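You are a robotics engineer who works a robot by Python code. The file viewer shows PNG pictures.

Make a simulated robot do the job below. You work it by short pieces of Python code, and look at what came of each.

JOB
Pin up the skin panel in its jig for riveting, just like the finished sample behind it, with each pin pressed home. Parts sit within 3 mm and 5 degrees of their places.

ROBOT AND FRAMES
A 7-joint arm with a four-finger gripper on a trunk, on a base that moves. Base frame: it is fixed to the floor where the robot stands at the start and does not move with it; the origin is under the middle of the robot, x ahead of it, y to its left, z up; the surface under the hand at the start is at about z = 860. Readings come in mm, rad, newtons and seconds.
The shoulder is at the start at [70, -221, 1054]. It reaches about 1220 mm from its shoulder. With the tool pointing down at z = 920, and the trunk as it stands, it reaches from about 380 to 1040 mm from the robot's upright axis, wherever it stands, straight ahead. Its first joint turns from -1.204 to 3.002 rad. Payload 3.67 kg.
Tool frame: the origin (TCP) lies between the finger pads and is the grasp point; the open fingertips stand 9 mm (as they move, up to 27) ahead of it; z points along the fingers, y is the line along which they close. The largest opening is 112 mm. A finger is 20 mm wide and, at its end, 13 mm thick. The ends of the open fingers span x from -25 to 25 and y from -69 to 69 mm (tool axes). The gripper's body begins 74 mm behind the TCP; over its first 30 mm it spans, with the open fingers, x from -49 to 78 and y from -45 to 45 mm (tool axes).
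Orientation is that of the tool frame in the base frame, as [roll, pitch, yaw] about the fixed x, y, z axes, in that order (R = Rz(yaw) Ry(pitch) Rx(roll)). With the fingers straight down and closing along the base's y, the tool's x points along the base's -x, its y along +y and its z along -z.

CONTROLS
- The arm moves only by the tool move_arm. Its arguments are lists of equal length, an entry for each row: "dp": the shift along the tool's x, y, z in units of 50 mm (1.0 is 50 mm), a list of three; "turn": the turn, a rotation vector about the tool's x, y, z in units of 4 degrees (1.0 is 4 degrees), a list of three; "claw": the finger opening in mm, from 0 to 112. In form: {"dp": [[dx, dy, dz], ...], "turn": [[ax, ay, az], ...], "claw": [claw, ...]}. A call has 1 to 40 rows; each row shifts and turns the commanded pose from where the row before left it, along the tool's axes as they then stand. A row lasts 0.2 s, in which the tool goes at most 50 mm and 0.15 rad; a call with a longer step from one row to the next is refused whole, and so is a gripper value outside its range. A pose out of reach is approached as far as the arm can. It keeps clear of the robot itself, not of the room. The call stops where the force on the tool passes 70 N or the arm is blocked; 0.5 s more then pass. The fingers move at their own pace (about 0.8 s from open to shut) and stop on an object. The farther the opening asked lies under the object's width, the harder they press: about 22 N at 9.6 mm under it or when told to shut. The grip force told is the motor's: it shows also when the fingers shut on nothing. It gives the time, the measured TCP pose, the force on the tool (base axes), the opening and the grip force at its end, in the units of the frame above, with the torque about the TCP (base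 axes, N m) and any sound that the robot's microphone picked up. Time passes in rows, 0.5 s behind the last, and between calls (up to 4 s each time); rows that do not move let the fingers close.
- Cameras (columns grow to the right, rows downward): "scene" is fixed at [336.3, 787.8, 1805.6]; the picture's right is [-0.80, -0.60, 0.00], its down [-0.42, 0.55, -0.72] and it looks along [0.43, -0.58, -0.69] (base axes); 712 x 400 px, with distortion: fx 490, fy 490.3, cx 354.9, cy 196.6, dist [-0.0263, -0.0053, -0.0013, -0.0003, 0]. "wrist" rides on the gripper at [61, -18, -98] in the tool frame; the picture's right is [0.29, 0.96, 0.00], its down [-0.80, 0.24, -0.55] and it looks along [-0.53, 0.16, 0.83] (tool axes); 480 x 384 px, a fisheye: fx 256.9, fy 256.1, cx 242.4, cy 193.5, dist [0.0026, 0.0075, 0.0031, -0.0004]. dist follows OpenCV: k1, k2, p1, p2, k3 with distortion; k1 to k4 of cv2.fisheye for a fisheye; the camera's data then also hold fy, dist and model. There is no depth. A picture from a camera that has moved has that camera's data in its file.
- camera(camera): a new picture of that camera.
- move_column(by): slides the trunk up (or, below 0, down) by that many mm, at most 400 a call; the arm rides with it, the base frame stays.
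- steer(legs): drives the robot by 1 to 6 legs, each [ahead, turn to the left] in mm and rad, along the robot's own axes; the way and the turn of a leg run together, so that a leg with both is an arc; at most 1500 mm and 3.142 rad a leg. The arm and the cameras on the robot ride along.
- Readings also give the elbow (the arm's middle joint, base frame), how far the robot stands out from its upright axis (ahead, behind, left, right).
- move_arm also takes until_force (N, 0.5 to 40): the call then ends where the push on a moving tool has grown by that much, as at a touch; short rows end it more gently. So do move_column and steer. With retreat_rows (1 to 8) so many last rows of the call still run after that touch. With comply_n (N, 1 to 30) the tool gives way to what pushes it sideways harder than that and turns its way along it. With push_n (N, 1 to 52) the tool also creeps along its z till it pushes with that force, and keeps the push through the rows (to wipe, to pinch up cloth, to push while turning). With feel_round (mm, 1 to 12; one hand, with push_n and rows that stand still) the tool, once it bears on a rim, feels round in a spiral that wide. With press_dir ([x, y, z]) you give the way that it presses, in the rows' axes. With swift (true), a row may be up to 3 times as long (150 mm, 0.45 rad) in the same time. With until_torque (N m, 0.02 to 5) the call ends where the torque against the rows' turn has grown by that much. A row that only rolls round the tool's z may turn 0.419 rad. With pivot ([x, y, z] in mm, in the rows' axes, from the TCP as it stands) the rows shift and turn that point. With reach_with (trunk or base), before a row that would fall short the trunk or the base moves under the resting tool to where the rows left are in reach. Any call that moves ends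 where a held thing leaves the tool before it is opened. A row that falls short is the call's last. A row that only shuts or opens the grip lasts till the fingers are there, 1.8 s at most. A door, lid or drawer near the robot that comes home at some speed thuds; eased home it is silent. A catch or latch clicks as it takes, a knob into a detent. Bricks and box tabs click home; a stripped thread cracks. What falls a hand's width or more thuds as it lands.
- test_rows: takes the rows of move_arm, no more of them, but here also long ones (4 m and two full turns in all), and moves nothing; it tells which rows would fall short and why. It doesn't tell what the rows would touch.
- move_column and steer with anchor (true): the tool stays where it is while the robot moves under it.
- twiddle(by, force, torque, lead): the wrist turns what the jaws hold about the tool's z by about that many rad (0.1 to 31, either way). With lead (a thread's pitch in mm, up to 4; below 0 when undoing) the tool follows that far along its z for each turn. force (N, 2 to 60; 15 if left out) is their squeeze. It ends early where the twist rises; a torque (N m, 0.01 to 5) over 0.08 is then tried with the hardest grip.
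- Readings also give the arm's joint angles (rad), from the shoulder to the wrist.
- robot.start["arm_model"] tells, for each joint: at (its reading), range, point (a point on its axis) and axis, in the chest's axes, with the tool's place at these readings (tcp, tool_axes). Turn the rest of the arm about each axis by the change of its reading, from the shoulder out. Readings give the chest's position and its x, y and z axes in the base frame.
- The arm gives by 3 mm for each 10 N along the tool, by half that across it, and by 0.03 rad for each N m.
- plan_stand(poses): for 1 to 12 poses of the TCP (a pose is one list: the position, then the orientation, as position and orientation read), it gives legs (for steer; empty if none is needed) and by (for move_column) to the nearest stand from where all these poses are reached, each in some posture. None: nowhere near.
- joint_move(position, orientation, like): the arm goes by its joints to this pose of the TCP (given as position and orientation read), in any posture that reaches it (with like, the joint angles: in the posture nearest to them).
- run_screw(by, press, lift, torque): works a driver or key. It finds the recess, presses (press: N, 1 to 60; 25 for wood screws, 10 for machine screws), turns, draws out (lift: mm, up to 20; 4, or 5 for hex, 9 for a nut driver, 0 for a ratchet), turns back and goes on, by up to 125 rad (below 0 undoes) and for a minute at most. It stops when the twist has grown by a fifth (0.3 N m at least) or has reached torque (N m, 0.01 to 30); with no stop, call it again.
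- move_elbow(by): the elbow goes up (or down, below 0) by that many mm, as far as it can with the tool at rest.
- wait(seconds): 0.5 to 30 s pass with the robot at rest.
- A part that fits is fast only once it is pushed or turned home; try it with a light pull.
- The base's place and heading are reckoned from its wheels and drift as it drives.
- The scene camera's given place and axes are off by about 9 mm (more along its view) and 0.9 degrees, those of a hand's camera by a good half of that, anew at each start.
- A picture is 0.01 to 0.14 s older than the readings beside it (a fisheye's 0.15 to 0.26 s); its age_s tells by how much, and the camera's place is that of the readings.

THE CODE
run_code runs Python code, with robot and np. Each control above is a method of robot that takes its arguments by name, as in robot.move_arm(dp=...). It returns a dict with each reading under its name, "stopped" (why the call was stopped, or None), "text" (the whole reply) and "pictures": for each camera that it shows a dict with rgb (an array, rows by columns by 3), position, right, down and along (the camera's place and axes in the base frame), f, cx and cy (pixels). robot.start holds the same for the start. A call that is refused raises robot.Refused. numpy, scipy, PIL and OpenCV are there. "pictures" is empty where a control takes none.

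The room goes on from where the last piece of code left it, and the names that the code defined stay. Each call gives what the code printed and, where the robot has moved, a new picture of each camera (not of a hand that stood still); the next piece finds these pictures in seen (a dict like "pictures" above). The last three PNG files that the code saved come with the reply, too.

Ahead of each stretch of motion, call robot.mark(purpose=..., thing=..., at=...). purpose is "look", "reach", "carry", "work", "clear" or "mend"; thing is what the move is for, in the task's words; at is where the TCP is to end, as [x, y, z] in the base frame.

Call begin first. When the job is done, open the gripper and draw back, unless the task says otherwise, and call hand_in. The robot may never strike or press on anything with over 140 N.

Request:
begin()

```text
The code runs in /workdir/runs/start0.
t: 0.0
position: [654.2, -7.3, 1213.2]
orientation: [3.141, 0.0, -3.141]
force: [0.4, 0.0, 0.0]
ft_torque: [0.04, 0.02, -0.01]
width: 112.2
grip_force: 0.1
joint angles: [2.909, -0.045, 0.379, 1.66, -0.047, -1.25, 0.394]
elbow: [222.8, -182.6, 1551.8]
trunk travel left (down, up): [-502.0, 338.0]
robot x, y, heading: [1.9, 0.6, -0.001]
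stands out: [714.0, 280.0, 300.0, 300.0]
chest position: [-0.6, 0.2, 1054.7]
chest axes: [[1.0, 0.0, -0.0001], [0.0, 1.0, 0.0002], [0.0001, -0.0002, 1.0]]
at 0 s; pictures: scene, wrist
```

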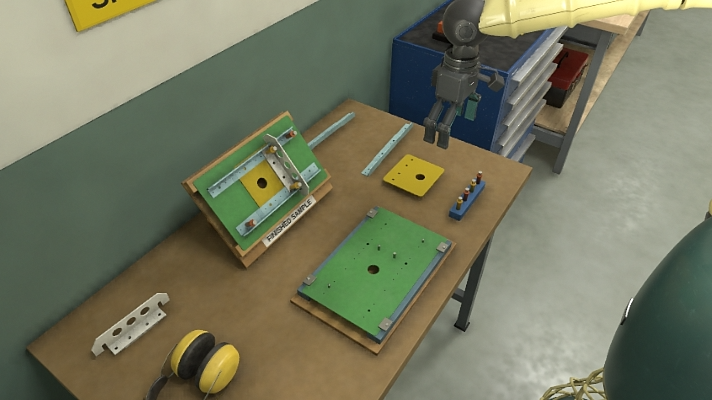

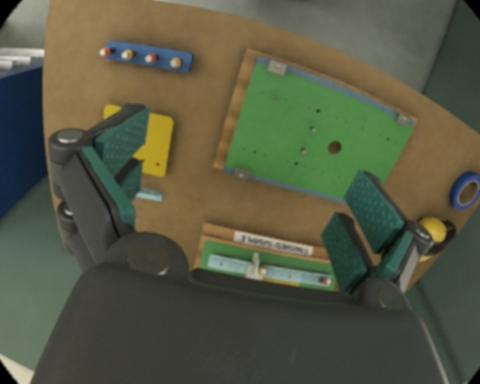

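```python
from PIL import Image
import cv2
print({k:(v if k not in('pictures',) else None) for k,v in robot.start.items()})
for k,p in robot.start['pictures'].items():
    print(k,{a:b for a,b in p.items() if a!='rgb'})
def crop(p,box,s,name):
    rgb=p['rgb'] if isinstance(p,dict) else p
    im=Image.fromarray(rgb).crop(box); im=im.resize((im.width*s,im.height*s),Image.LANCZOS); im.save(name)
S0=robot.start['pictures']['scene'];W0=robot.start['pictures']['wrist']
crop(S0,(170,100,370,280),6,'a.png')
crop(S0,(280,190,470,360),6,'b.png')
crop(S0,(290,100,510,230),6,'c.png')
```

```text
{'stopped': None, 'text': 't: 0.0\nposition: [654.2, -7.3, 1213.2]\norientation: [3.141, 0.0, -3.141]\nforce: [0.4, 0.0, 0.0]\nft_torque: [0.04, 0.02, -0.01]\nwidth: 112.2\ngrip_force: 0.1\njoint angles: [2.909, -0.045, 0.379, 1.66, -0.047, -1.25, 0.394]\nelbow: [222.8, -182.6, 1551.8]\ntrunk travel left (down, up): [-502.0, 338.0]\nrobot x, y, heading: [1.9, 0.6, -0.001]\nstands out: [714.0, 280.0, 300.0, 300.0]\nchest position: [-0.6, 0.2, 1054.7]\nchest axes: [[1.0, 0.0, -0.0001], [0.0, 1.0, 0.0002], [0.0001, -0.0002, 1.0]]', 't': 0.0, 'position': [654.2, -7.3, 1213.2], 'orientation': [3.141, 0.0, -3.141], 'force': [0.4, 0.0, 0.0], 'ft_torque': [0.04, 0.02, -0.01], 'width': 112.2, 'grip_force': 0.1, 'joint angles': [2.909, -0.045, 0.379, 1.66, -0.047, -1.25, 0.394], 'elbow': [222.8, -182.6, 1551.8], 'trunk travel left (down, up)': [-502.0, 338.0], 'robot x, y, heading': [1.9, 0.6, -0.001], 'stands out': [714.0, 280.0, 300.0, 300.0], 'chest position': [-0.6, 0.2, 1054.7], 'chest axes': [[1.0, 0.0, -0.0001], [0.0, 1.0, 0.0002], [0.0001, -0.0002, 1.0]], 'pictures': None, 'arm_model': {'at': [2.90911, -0.04555, 0.37926, 1.65946, -0.04695, -1.24913, 0.3941], 'range': [[-1.15192, 2.96706], [-0.40143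, 2.56563], [-2.56563, 2.56563], [0.03491, 2.51327], [-2.86234, 2.86234], [-2.00713, 2.00713], [-3.00197, 3.00197]], 'point': [[69.9, -136.0, 0.1], [69.9, -221.3, 0.1], [105.7, -214.2, 151.8], [222.4, -184.0, 497.2], [368.3, -125.2, 483.4], [654.2, -6.3, 380.3], [654.3, -6.3, 325.3]], 'axis': [[0.0, -1.0, 0.0002], [0.9731, 0.0, -0.2303], [0.23, 0.0457, 0.9721], [-0.37, 0.928, 0.0439], [0.8762, 0.3643, -0.3157], [0.3841, -0.9233, 0.0007], [0.0007, -0.0005, -1.0]], 'slides': [False, False, False, False, False, False, False], 'tcp': [654.4, -6.4, 158.8], 'tool_axes': [[-1.0, -0.0002, -0.0007], [-0.0002, 1.0, -0.0005], [0.0007, -0.0005, -1.0]]}}
scene {'position': array([ 336.3,  787.8, 1805.6]), 'right': array([-0.7992, -0.601 ,  0.    ]), 'down': array([-0.4167,  0.5541, -0.7207]), 'along': array([ 0.4331, -0.576 , -0.6933]), 'f': 490.0, 'cx': 354.9, 'cy': 196.6, 'fy': 490.3, 'dist': array([-0.0263, -0.0053, -0.0013, -0.0003,  0.    ]), 'model': 'radial', 'age_s': 0.125}
wrist {'position': array([ 593.7,  -26.6, 1310.7]), 'right': array([-2.890e-01,  9.574e-01,  1.000e-04]), 'down': array([0.7965, 0.2403, 0.5547]), 'along': array([ 0.531 ,  0.1603, -0.832 ]), 'f': 256.9, 'cx': 242.4, 'cy': 193.5, 'fy': 256.1, 'dist': array([ 0.0026,  0.0075,  0.0031, -0.0004]), 'model': 'fisheye', 'age_s': 0.188}
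at 0 s; pictures: a.png, b.png, c.png
```

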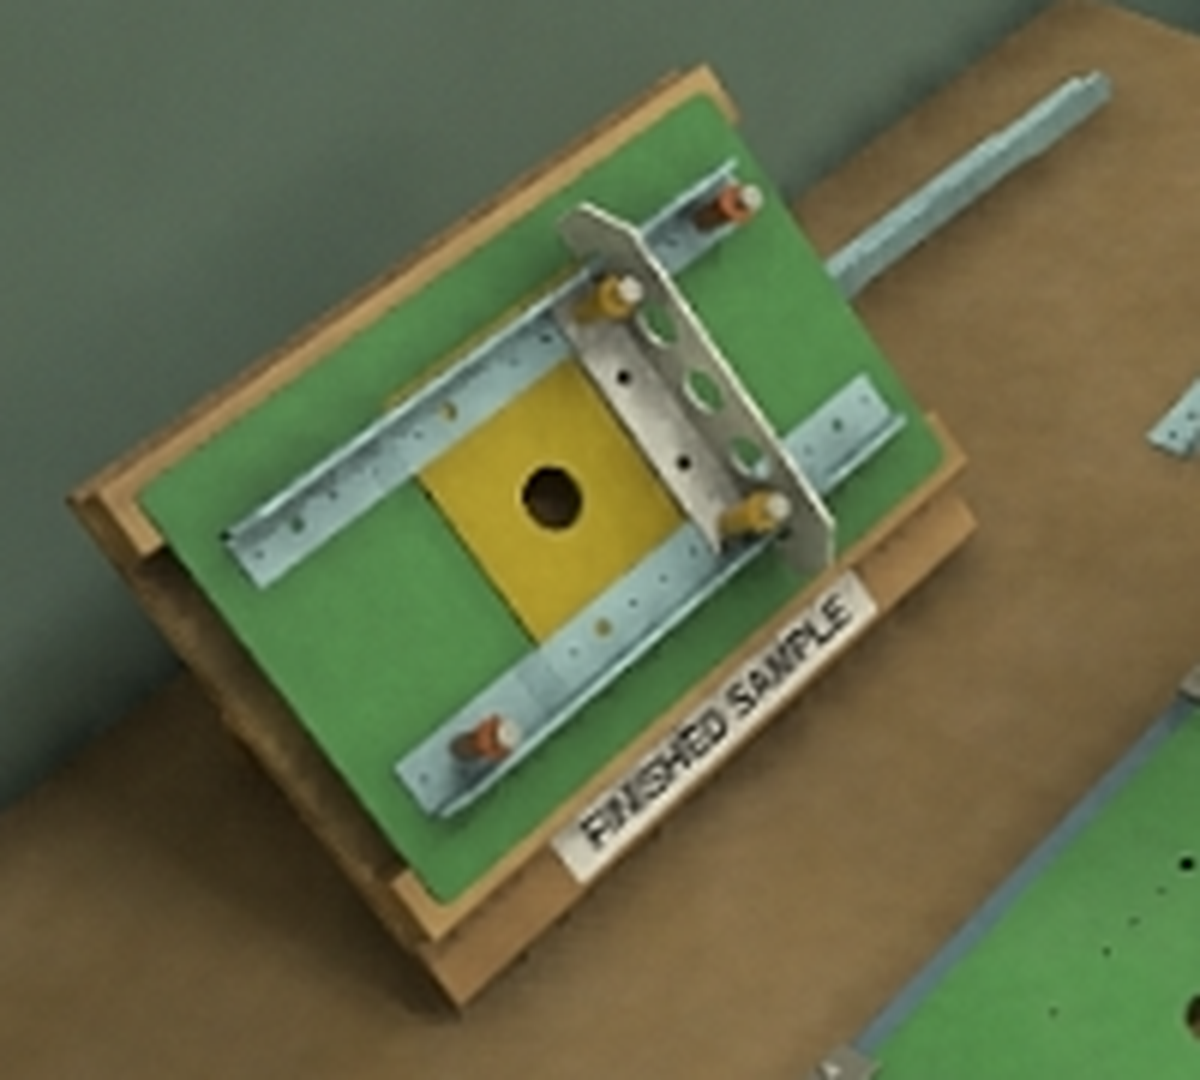

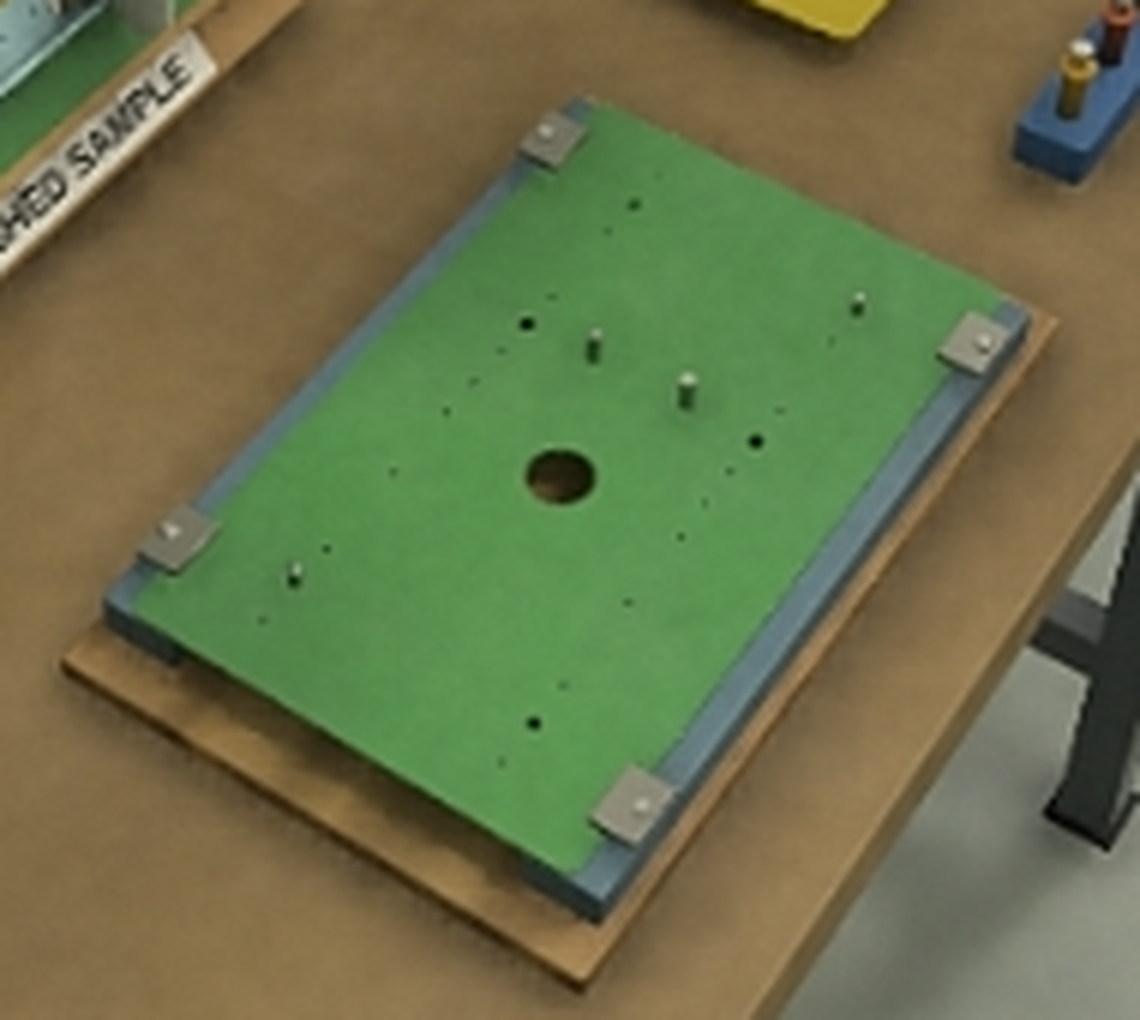

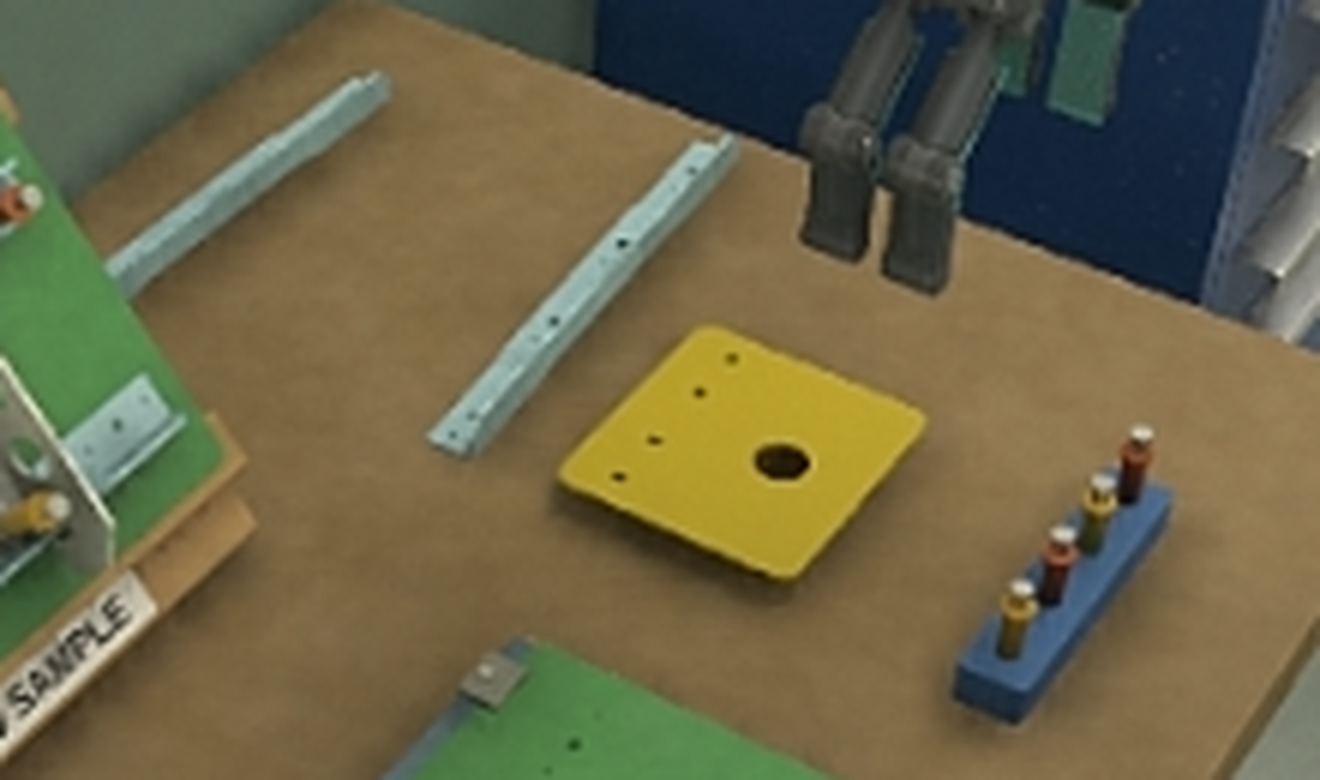

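```python
def avg(cam,n=8):
    ps=[robot.camera(camera=cam)['pictures'][cam] for _ in range(n)]
    p=dict(ps[-1]); p['f32']=np.mean([q['rgb'].astype(np.float32) for q in ps],0); p['rgb']=np.clip(p['f32']+.5,0,255).astype(np.uint8)
    print(cam,'std',np.std([q['rgb'].astype(np.float32) for q in ps],0).mean())
    return p
S0=avg('scene');W0=avg('wrist')
r=robot.camera(camera='scene');print(r['text'])
crop(S0,(70,270,250,400),7,'a.png')
crop(W0,(80,20,430,300),4,'b.png')
crop(S0,(245,115,330,210),12,'c.png')
```

```text
scene std 0.7114216
wrist std 2.6026268
taken
at 0 s; pictures: a.png, b.png, c.png
```

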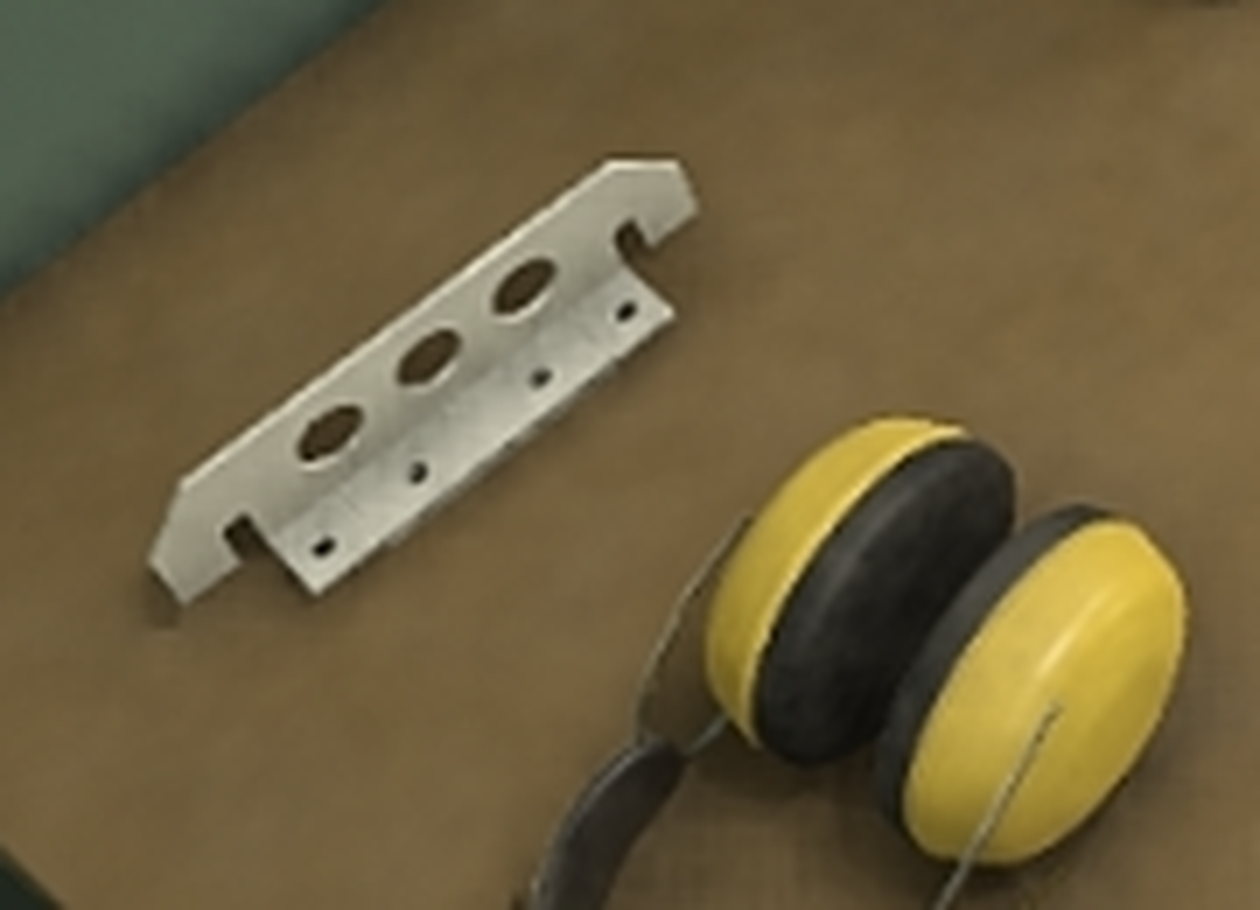

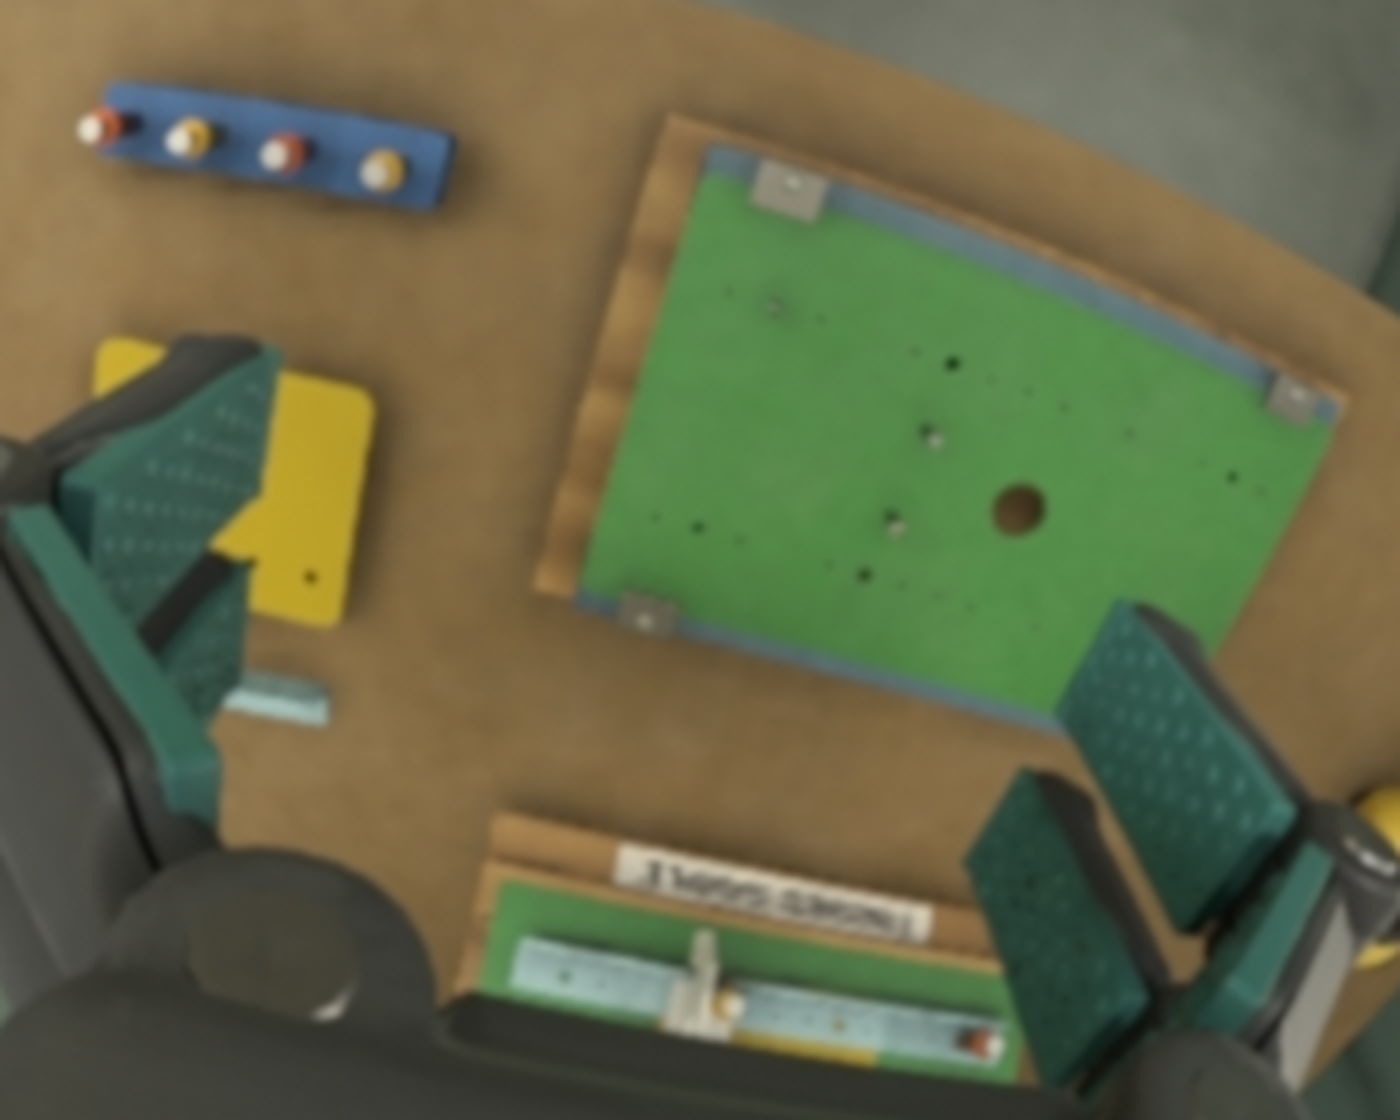

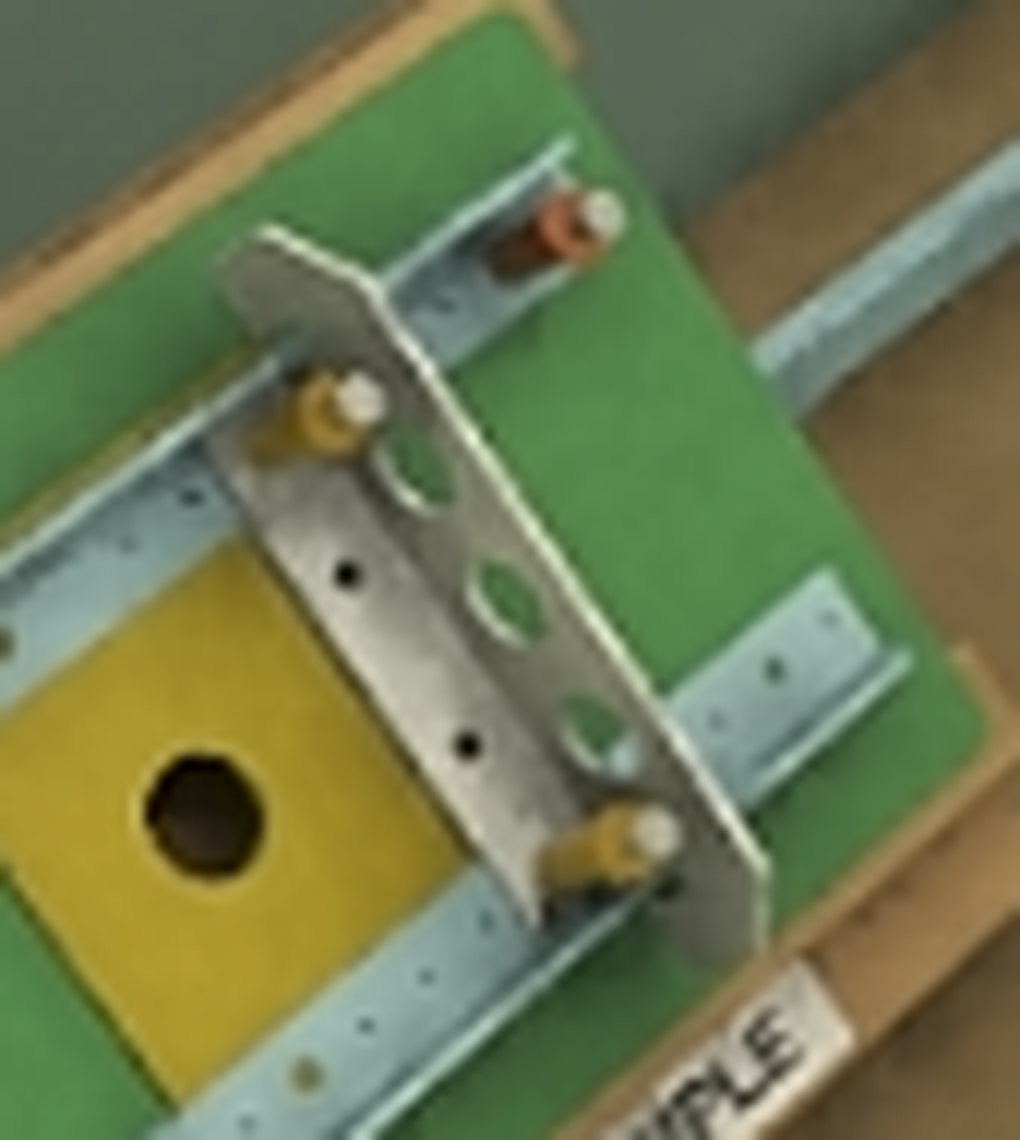

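```python
from scipy.spatial.transform import Rotation as Rot
from scipy.optimize import least_squares
np.set_printoptions(precision=2,suppress=True,linewidth=160)
def camR(p):
    R=np.array([p['right'],p['down'],p['along']],float).T
    u,s,v=np.linalg.svd(R); return u@v
def Kmat(p): return np.array([[p['f'],0,p['cx']],[0,p['fy'],p['cy']],[0,0,1.]])
def proj(p,X):
    X=np.asarray(X,float); sh=X.shape; Xc=(X.reshape(-1,3)-p['position'])@camR(p)
    d=p['dist']
    if p['model']=='fisheye':
        r=np.hypot(Xc[:,0],Xc[:,1])+1e-12; th=np.arctan2(r,Xc[:,2])
        td=th*(1+d[0]*th**2+d[1]*th**4+d[2]*th**6+d[3]*th**8)
        x=Xc[:,0]/r*td;y=Xc[:,1]/r*td
    else:
        a=Xc[:,0]/Xc[:,2];b=Xc[:,1]/Xc[:,2];r2=a*a+b*b
        k=1+d[0]*r2+d[1]*r2**2+d[4]*r2**3
        x=a*k+2*d[2]*a*b+d[3]*(r2+2*a*a);y=b*k+d[2]*(r2+2*b*b)+2*d[3]*a*b
    return np.stack([p['f']*x+p['cx'],p['fy']*y+p['cy']],-1).reshape(sh[:-1]+(2,))
def ray(p,uv):
    uv=np.asarray(uv,float).reshape(-1,1,2)
    if p['model']=='fisheye':
        x=(uv[:,0,0]-p['cx'])/p['f'];y=(uv[:,0,1]-p['cy'])/p['fy'];td=np.hypot(x,y)+1e-12;th=td.copy();d=p['dist']
        for _ in range(20): th=td/(1+d[0]*th**2+d[1]*th**4+d[2]*th**6+d[3]*th**8)
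        v=np.stack([np.sin(th)*x/td,np.sin(th)*y/td,np.cos(th)],-1)
    else:
        n=cv2.undistortPoints(uv,Kmat(p),np.array(p['dist'],float))[:,0]
        v=np.c_[n,np.ones(len(n))]; v/=np.linalg.norm(v,axis=1)[:,None]
    return np.squeeze(v@camR(p).T)
def onz(p,uv,z):
    d=np.atleast_2d(ray(p,uv)); t=(z-p['position'][2])/d[:,2]
    return np.squeeze(p['position']+d*t[:,None])
def tri(obs):
    A=np.zeros((3,3));b=np.zeros(3)
    for p,uv in obs:
        d=ray(p,uv);M=np.eye(3)-np.outer(d,d);A+=M;b+=M@p['position']
    X=np.linalg.solve(A,b)
    return X,[np.round(proj(p,X)-uv,1) for p,uv in obs]
def uc(x,y,box,s): return np.array([box[0]+(x+.5)/s-.5,box[1]+(y+.5)/s-.5])
bs=(280,190);bw=(80,20);bc=(290,100)
F={'big':(uc(560,477,bs,6),uc(1019,509,bw,4)),
'hFarR':(uc(634,204,bs,6),uc(698,527,bw,4)),
'hFarM':(uc(527,324,bs,6),uc(864,574,bw,4)),
'hNearM':(uc(756,441,bs,6),uc(952,363,bw,4)),
'hNearL':(uc(534,722,bs,6),uc(1232,477,bw,4)),
'dFarTop':(uc(595,333,bs,6),uc(897,527,bw,4)),
'dNearTop':(uc(688,379,bs,6),uc(934,440,bw,4)),
'dNRTop':(uc(859,298,bs,6),uc(774,307,bw,4)),
'cFR':(uc(597,101,bs,6),uc(580,592,bw,4)),
'cNR':(uc(1000,302,bs,6),uc(706,176,bw,4)),
'pin1':(uc(1021,589,bc,6),uc(377,173,bw,4)),
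'pin2':(uc(1063,536,bc,6),uc(276,155,bw,4)),
'pin3':(uc(1103,484,bc,6),uc(181,141,bw,4)),
'pin4':(uc(1141,434,bc,6),uc(92,129,bw,4)),
'dblHole':(uc(618,477,bc,6),uc(310,577,bw,4)),
'boardNR':(uc(1058,320,bs,6),uc(670,116,bw,4)),
'boardNL':(uc(582,980,bs,6),uc(1347,396,bw,4)),
}
for k,(a,b) in F.items(): print(k,*tri([(S0,a),(W0,b)]))
def ortho(p,x0,x1,y0,y1,z,s,name=None,grid=0):
    # image: up=+x, left=+y
    xs=np.arange(x1,x0,-1/s);ys=np.arange(y1,y0,-1/s)
    Y,X=np.meshgrid(ys,xs);uv=proj(p,np.stack([X,Y,np.full_like(X,z)],-1)).astype(np.float32)
    im=cv2.remap(p['rgb'],uv[...,0],uv[...,1],cv2.INTER_CUBIC)
    if grid:
        ov=im.copy()
        for x in np.arange(np.ceil(x0/grid)*grid,x1,grid):
            r=int(round((x1-x)*s));cv2.line(ov,(0,r),(im.shape[1],r),(255,255,255),1)
        for y in np.arange(np.ceil(y0/grid)*grid,y1,grid):
            c=int(round((y1-y)*s));cv2.line(ov,(c,0),(c,im.shape[0]),(255,255,255),1)
        im=cv2.addWeighted(im,.75,ov,.25,0)
        for x in np.arange(np.ceil(x0/grid)*grid,x1,grid): cv2.putText(im,'%d'%x,(2,int((x1-x)*s)-2),0,.4,(255,255,255))
        for y in np.arange(np.ceil(y0/grid)*grid,y1,grid): cv2.putText(im,'%d'%y,(int((y1-y)*s)+2,12),0,.4,(255,255,255))
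    if name: Image.fromarray(im).save(name)
    return im
ortho(S0,480,1200,-500,750,860,1.2,'a.png',50);
```

```text
big [723.49 192.77 882.26] [array([2.5, 1.7]), array([-0.7,  3.6])]
hFarR [783.67  51.78 877.21] [array([2.6, 2.1]), array([-0.9,  4.4])]
hFarM [781.22 135.15 878.8 ] [array([2.3, 1.9]), array([-0.8,  3.7])]
hNearM [670.04 132.14 884.55] [array([3. , 1.6]), array([-0.6,  4.4])]
hNearL [666.04 291.19 885.93] [array([2.3, 1.4]), array([-0.6,  2.9])]
dFarTop [747.57 134.35 896.07] [array([2.6, 2. ]), array([-0.9,  4.2])]
dNearTop [702.88 133.   898.89] [array([2.9, 1.8]), array([-0.8,  4.6])]
dNRTop [672.5   49.06 892.07] [array([3.4, 1.6]), array([-0.5,  5.4])]
cFR [834.36   7.95 873.62] [array([2.2, 2.1]), array([-1. ,  4.1])]
cNR [628.91   6.92 882.76] [array([3.3, 1.1]), array([-0.1,  5.1])]
pin1 [ 659.27 -114.34  916.63] [array([4.1, 1.2]), array([0.4, 6.9])]
pin2 [ 659.83 -154.67  918.29] [array([4.2, 1. ]), array([0.7, 6.9])]
pin3 [ 660.15 -193.25  921.95] [array([4.2, 0.8]), array([1.1, 6.9])]
pin4 [ 659.95 -230.06  927.01] [array([4.4, 0.6]), array([1.6, 7.1])]
dblHole [ 881.88 -131.53  844.72] [array([2.2, 2.4]), array([-1.1,  4.2])]
boardNR [609.74 -13.45 866.45] [array([3.5, 0.9]), array([0.1, 5.1])]
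boardNL [601.1  352.96 862.26] [array([2.1, 1.1]), array([-0.4,  2.2])]
at 0 s; pictures: a.png
```

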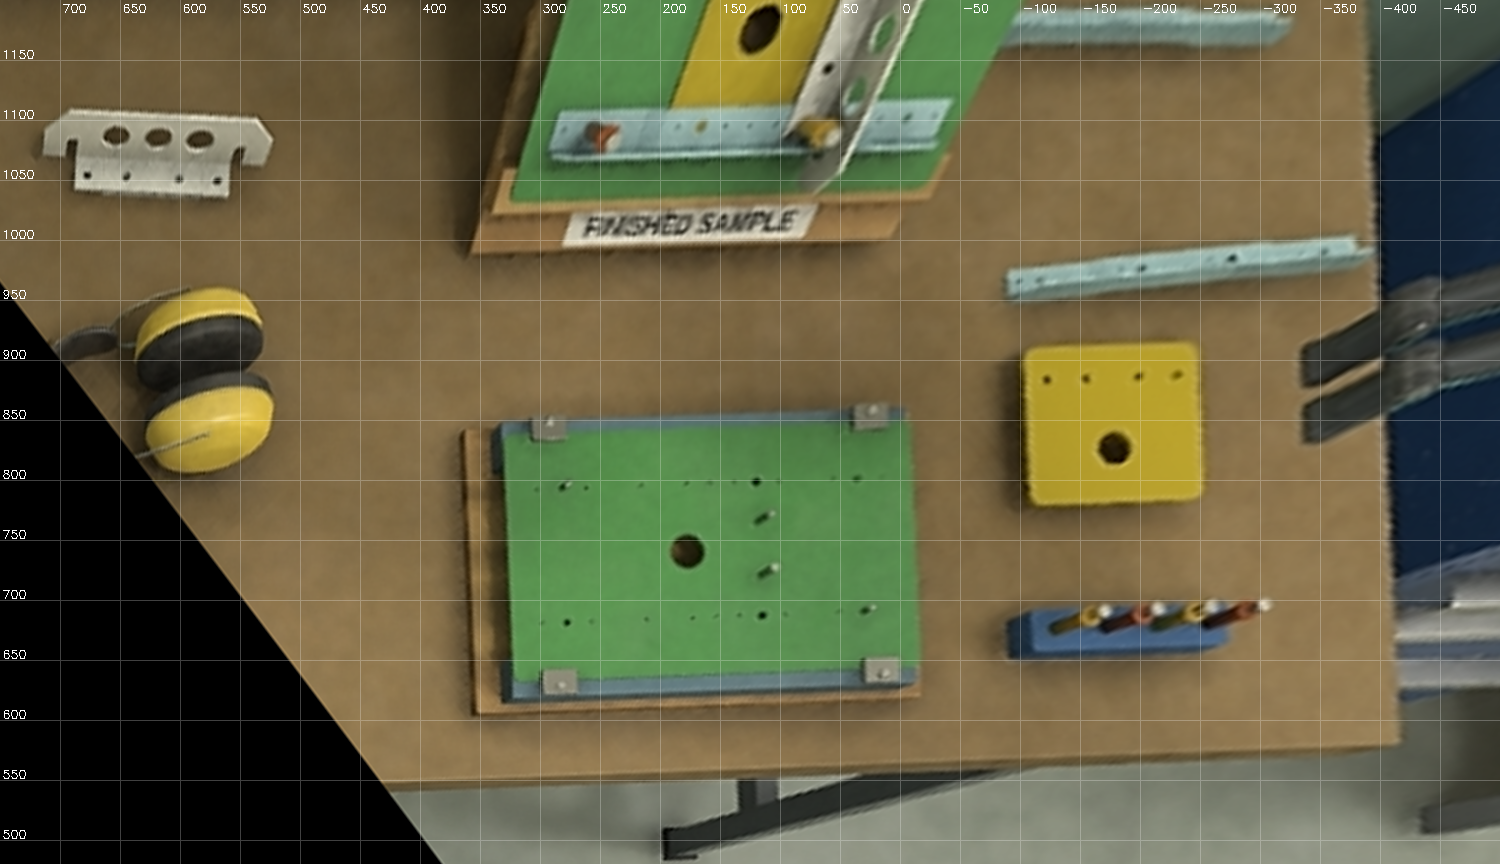

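```python
def gam(p,g=.6): return np.clip(255*(p['f32']/255)**g,0,255).astype(np.uint8)
crop(gam(S0),(370,140,460,210),14,'a.png')
crop(gam(S0,.9),(300,105,420,185),11,'b.png')
crop(gam(W0),(90,85,200,215),9,'c.png')
```

```text
at 0 s; pictures: a.png, b.png, c.png
```

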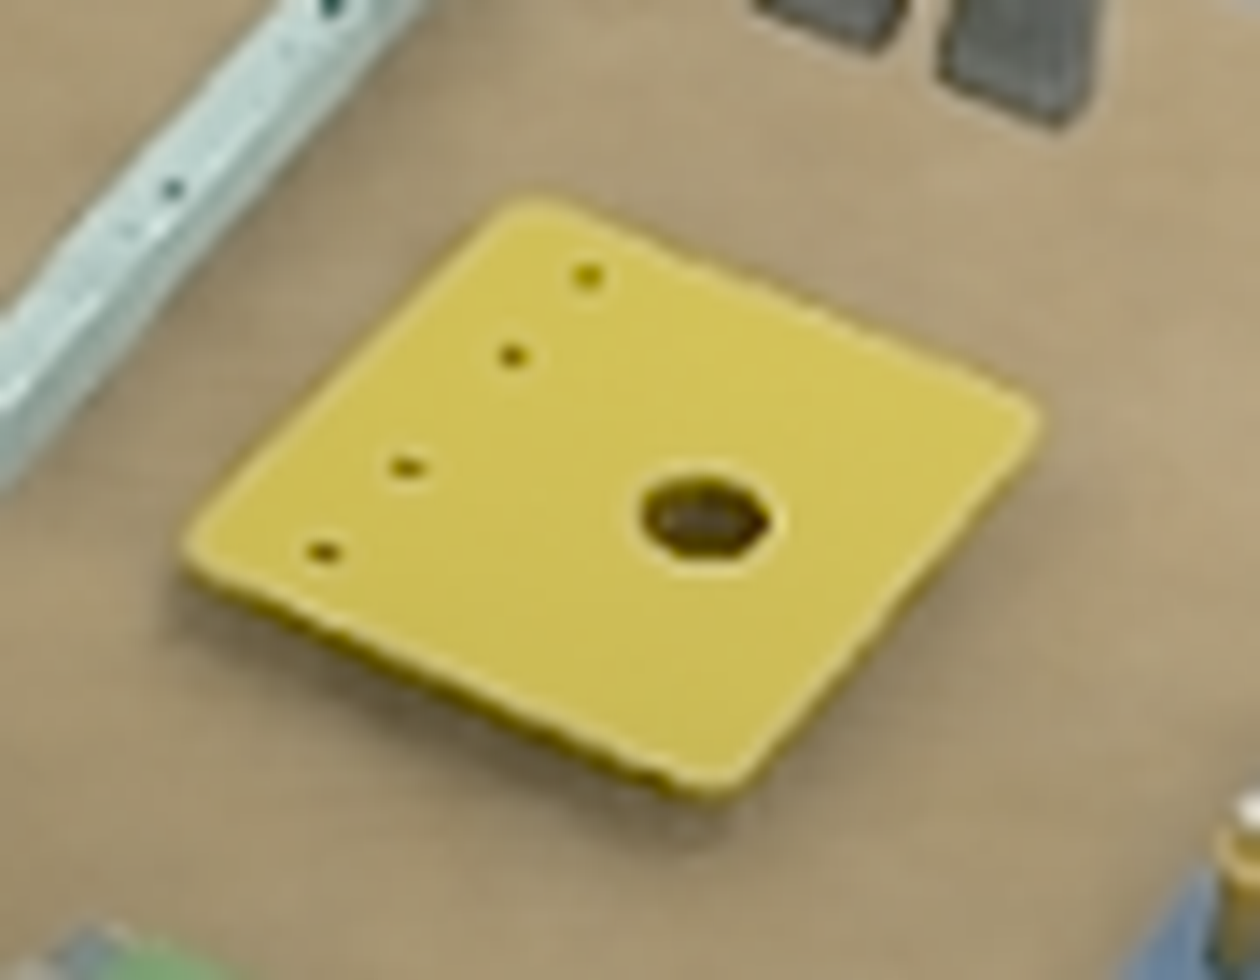

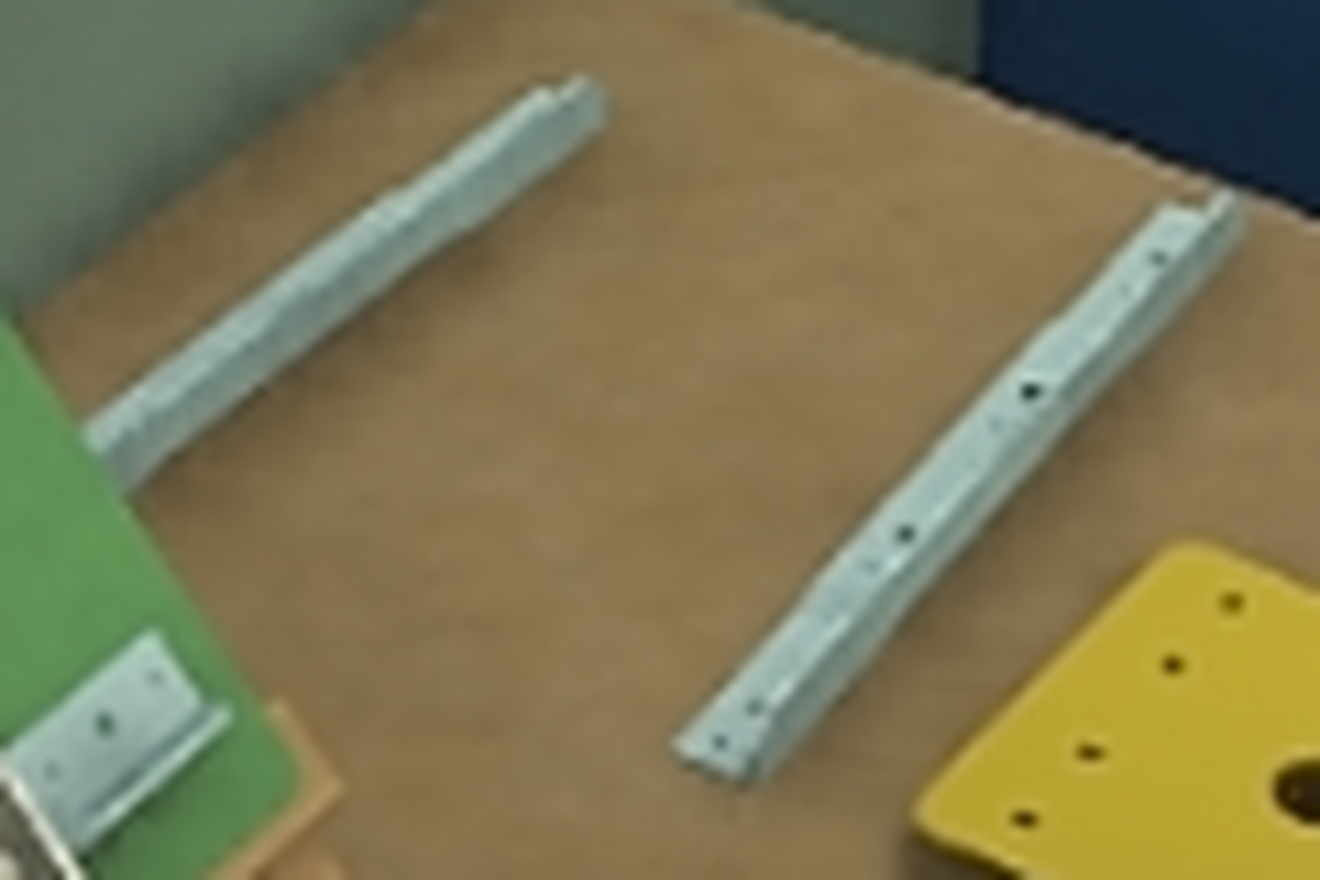

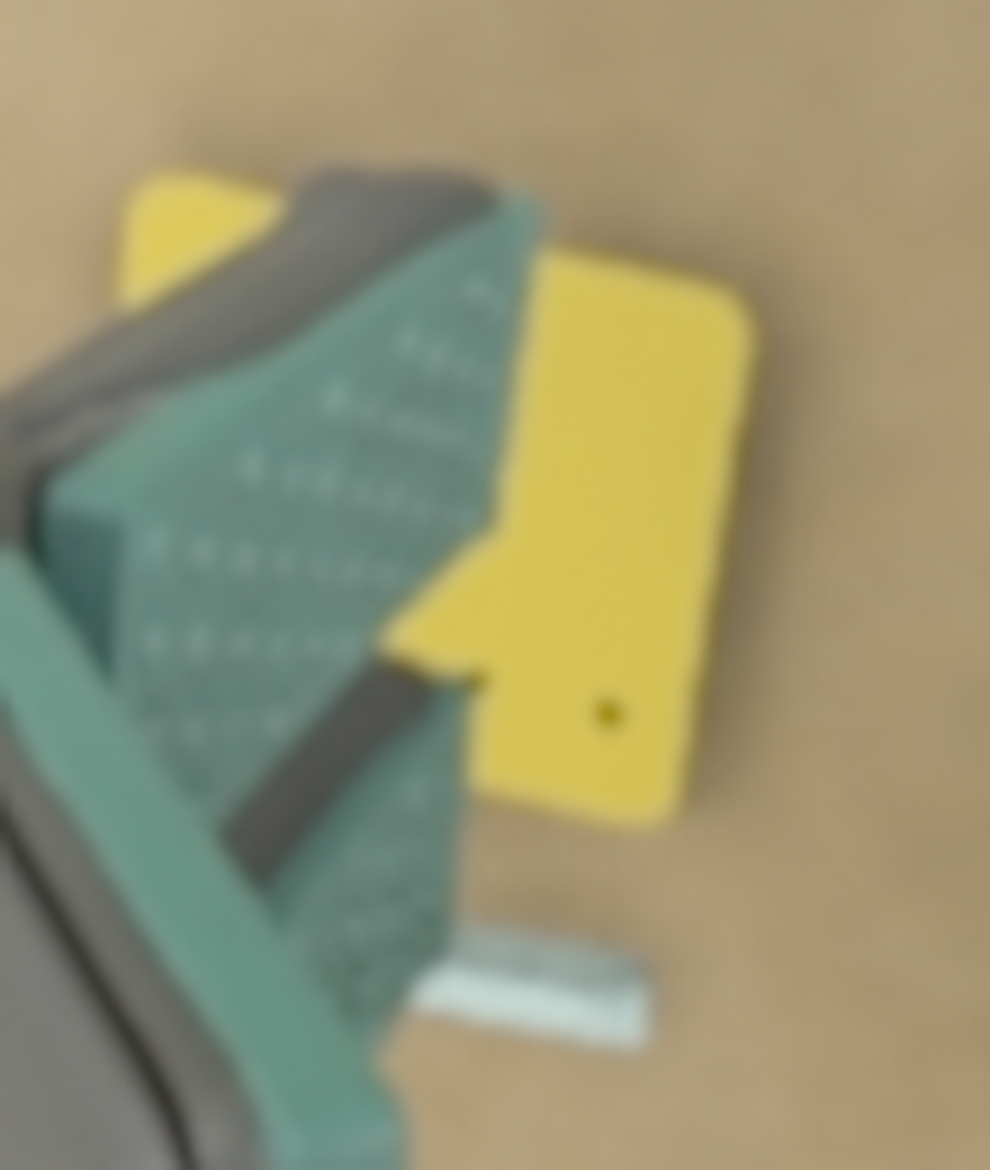

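```python
def adj(p,d):
    q=dict(p);R=camR(p)@Rot.from_rotvec(d[3:]).as_matrix();q['position']=p['position']+camR(p)@d[:3]
    q['right'],q['down'],q['along']=R.T;return q
keys=list(F)
X0=np.array([tri([(S0,F[k][0]),(W0,F[k][1])])[0] for k in keys])
def res(v):
    s=adj(S0,v[:6]);w=adj(W0,v[6:12]);X=dict(zip(keys,v[12:].reshape(-1,3)))
    r=[v[:3]/6,v[3:6]/.01,v[6:9]/3,v[9:12]/.006]
    for k in keys: r+=[(proj(s,X[k])-F[k][0])/.4,(proj(w,X[k])-F[k][1])/.5]
    for g in (['big','hFarR','hFarM','hNearM','hNearL','cFR','cNR'],['pin1','pin3'],['pin2','pin4'],['boardNR','boardNL']):
        z=np.array([X[k][2] for k in g]);r.append((z-z.mean())/.3)
    return np.concatenate(r)
o=least_squares(res,np.r_[np.zeros(12),X0.ravel()],loss='soft_l1');v=o.x
print(o.cost,v[:3],np.degrees(v[3:6]),v[6:9],np.degrees(v[9:12]))
for k,x in zip(keys,v[12:].reshape(-1,3)):print(k,x)
S1=adj(S0,v[:6])
ortho(S1,480,1300,-500,750,860,1.2,'a.png',50)
R0=np.diag([-1.,1,-1])
def Rt(psi,tilt=0,roll=0): return Rot.from_euler('z',psi,degrees=True).as_matrix()@R0@Rot.from_euler('x',roll,degrees=True).as_matrix()@Rot.from_euler('y',tilt,degrees=True).as_matrix()
def rpy(R): return list(Rot.from_matrix(R).as_euler('xyz'))
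poses=[[860,-160,890]+rpy(Rt(90)),[725,150,905]+rpy(Rt(0)),[960,-230,890]+rpy(Rt(90)),[1165,-200,890]+rpy(Rt(90)),[1165,-200,990]+rpy(Rt(90)),[655,110,910]+rpy(Rt(90)),[795,230,910]+rpy(Rt(-90)),[1070,620,910]+rpy(Rt(90)),[660,-115,930]+rpy(Rt(0)),[660,-230,930]+rpy(Rt(0)),[666,291,930]+rpy(Rt(0))]
print(robot.plan_stand(poses=[[float(a) for a in p] for p in poses])['text'])
for p in poses: print(np.round(p,2),robot.plan_stand(poses=[[float(a) for a in p]])['text'])
```

```text
6.384773107670657 [1.37 2.36 0.08] [0.02 0.82 0.73] [-0.23  0.61 -0.1 ] [ 0.05 -0.07 -0.3 ]
big [715.12 187.54 885.51]
hFarR [771.7   48.23 885.49]
hFarM [770.54 130.15 885.48]
hNearM [662.17 127.81 885.54]
hNearL [659.69 285.97 885.58]
dFarTop [737.92 129.48 900.94]
dNearTop [694.27 128.43 901.95]
dNRTop [663.85  45.16 893.72]
cFR [819.42   5.83 885.49]
cNR [620.61   3.02 885.45]
pin1 [ 650.24 -119.3   914.76]
pin2 [ 650.92 -160.79  914.94]
pin3 [ 651.85 -202.28  914.77]
pin4 [ 652.45 -243.57  914.96]
dblHole [ 860.92 -127.05  864.15]
boardNR [601.68 -18.23 862.25]
boardNL [595.15 348.77 862.21]
legs: [[0.0, 0.464], [335.4, 0.0], [0.0, 0.059]]
by: -300.0
[ 860.   -160.    890.      3.14    0.     -1.57] legs: []
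by: 0.0
[725.   150.   905.     3.14   0.     3.14] legs: []
by: 0.0
[ 960.   -230.    890.      3.14    0.     -1.57] legs: [[150.0, 0.0]]
by: 0.0
[1165.   -200.    890.      3.14    0.     -1.57] legs: [[300.0, 0.0]]
by: 0.0
[1165.   -200.    990.      3.14    0.     -1.57] legs: [[300.0, 0.0]]
by: 100.0
[655.   110.   910.     3.14   0.    -1.57] legs: []
by: 0.0
[795.   230.   910.    -3.14   0.     1.57] legs: [[75.0, 0.0]]
by: 0.0
[1070.    620.    910.      3.14    0.     -1.57] legs: [[0.0, 0.983], [540.8, 0.0], [0.0, -0.983]]
by: 0.0
[ 660.   -115.    930.      3.14    0.      3.14] legs: []
by: 0.0
[ 660.   -230.    930.      3.14    0.      3.14] legs: []
by: 0.0
[666.   291.   930.     3.14   0.     3.14] legs: []
by: 0.0
at 0 s; pictures: scene, wrist, a.png
```

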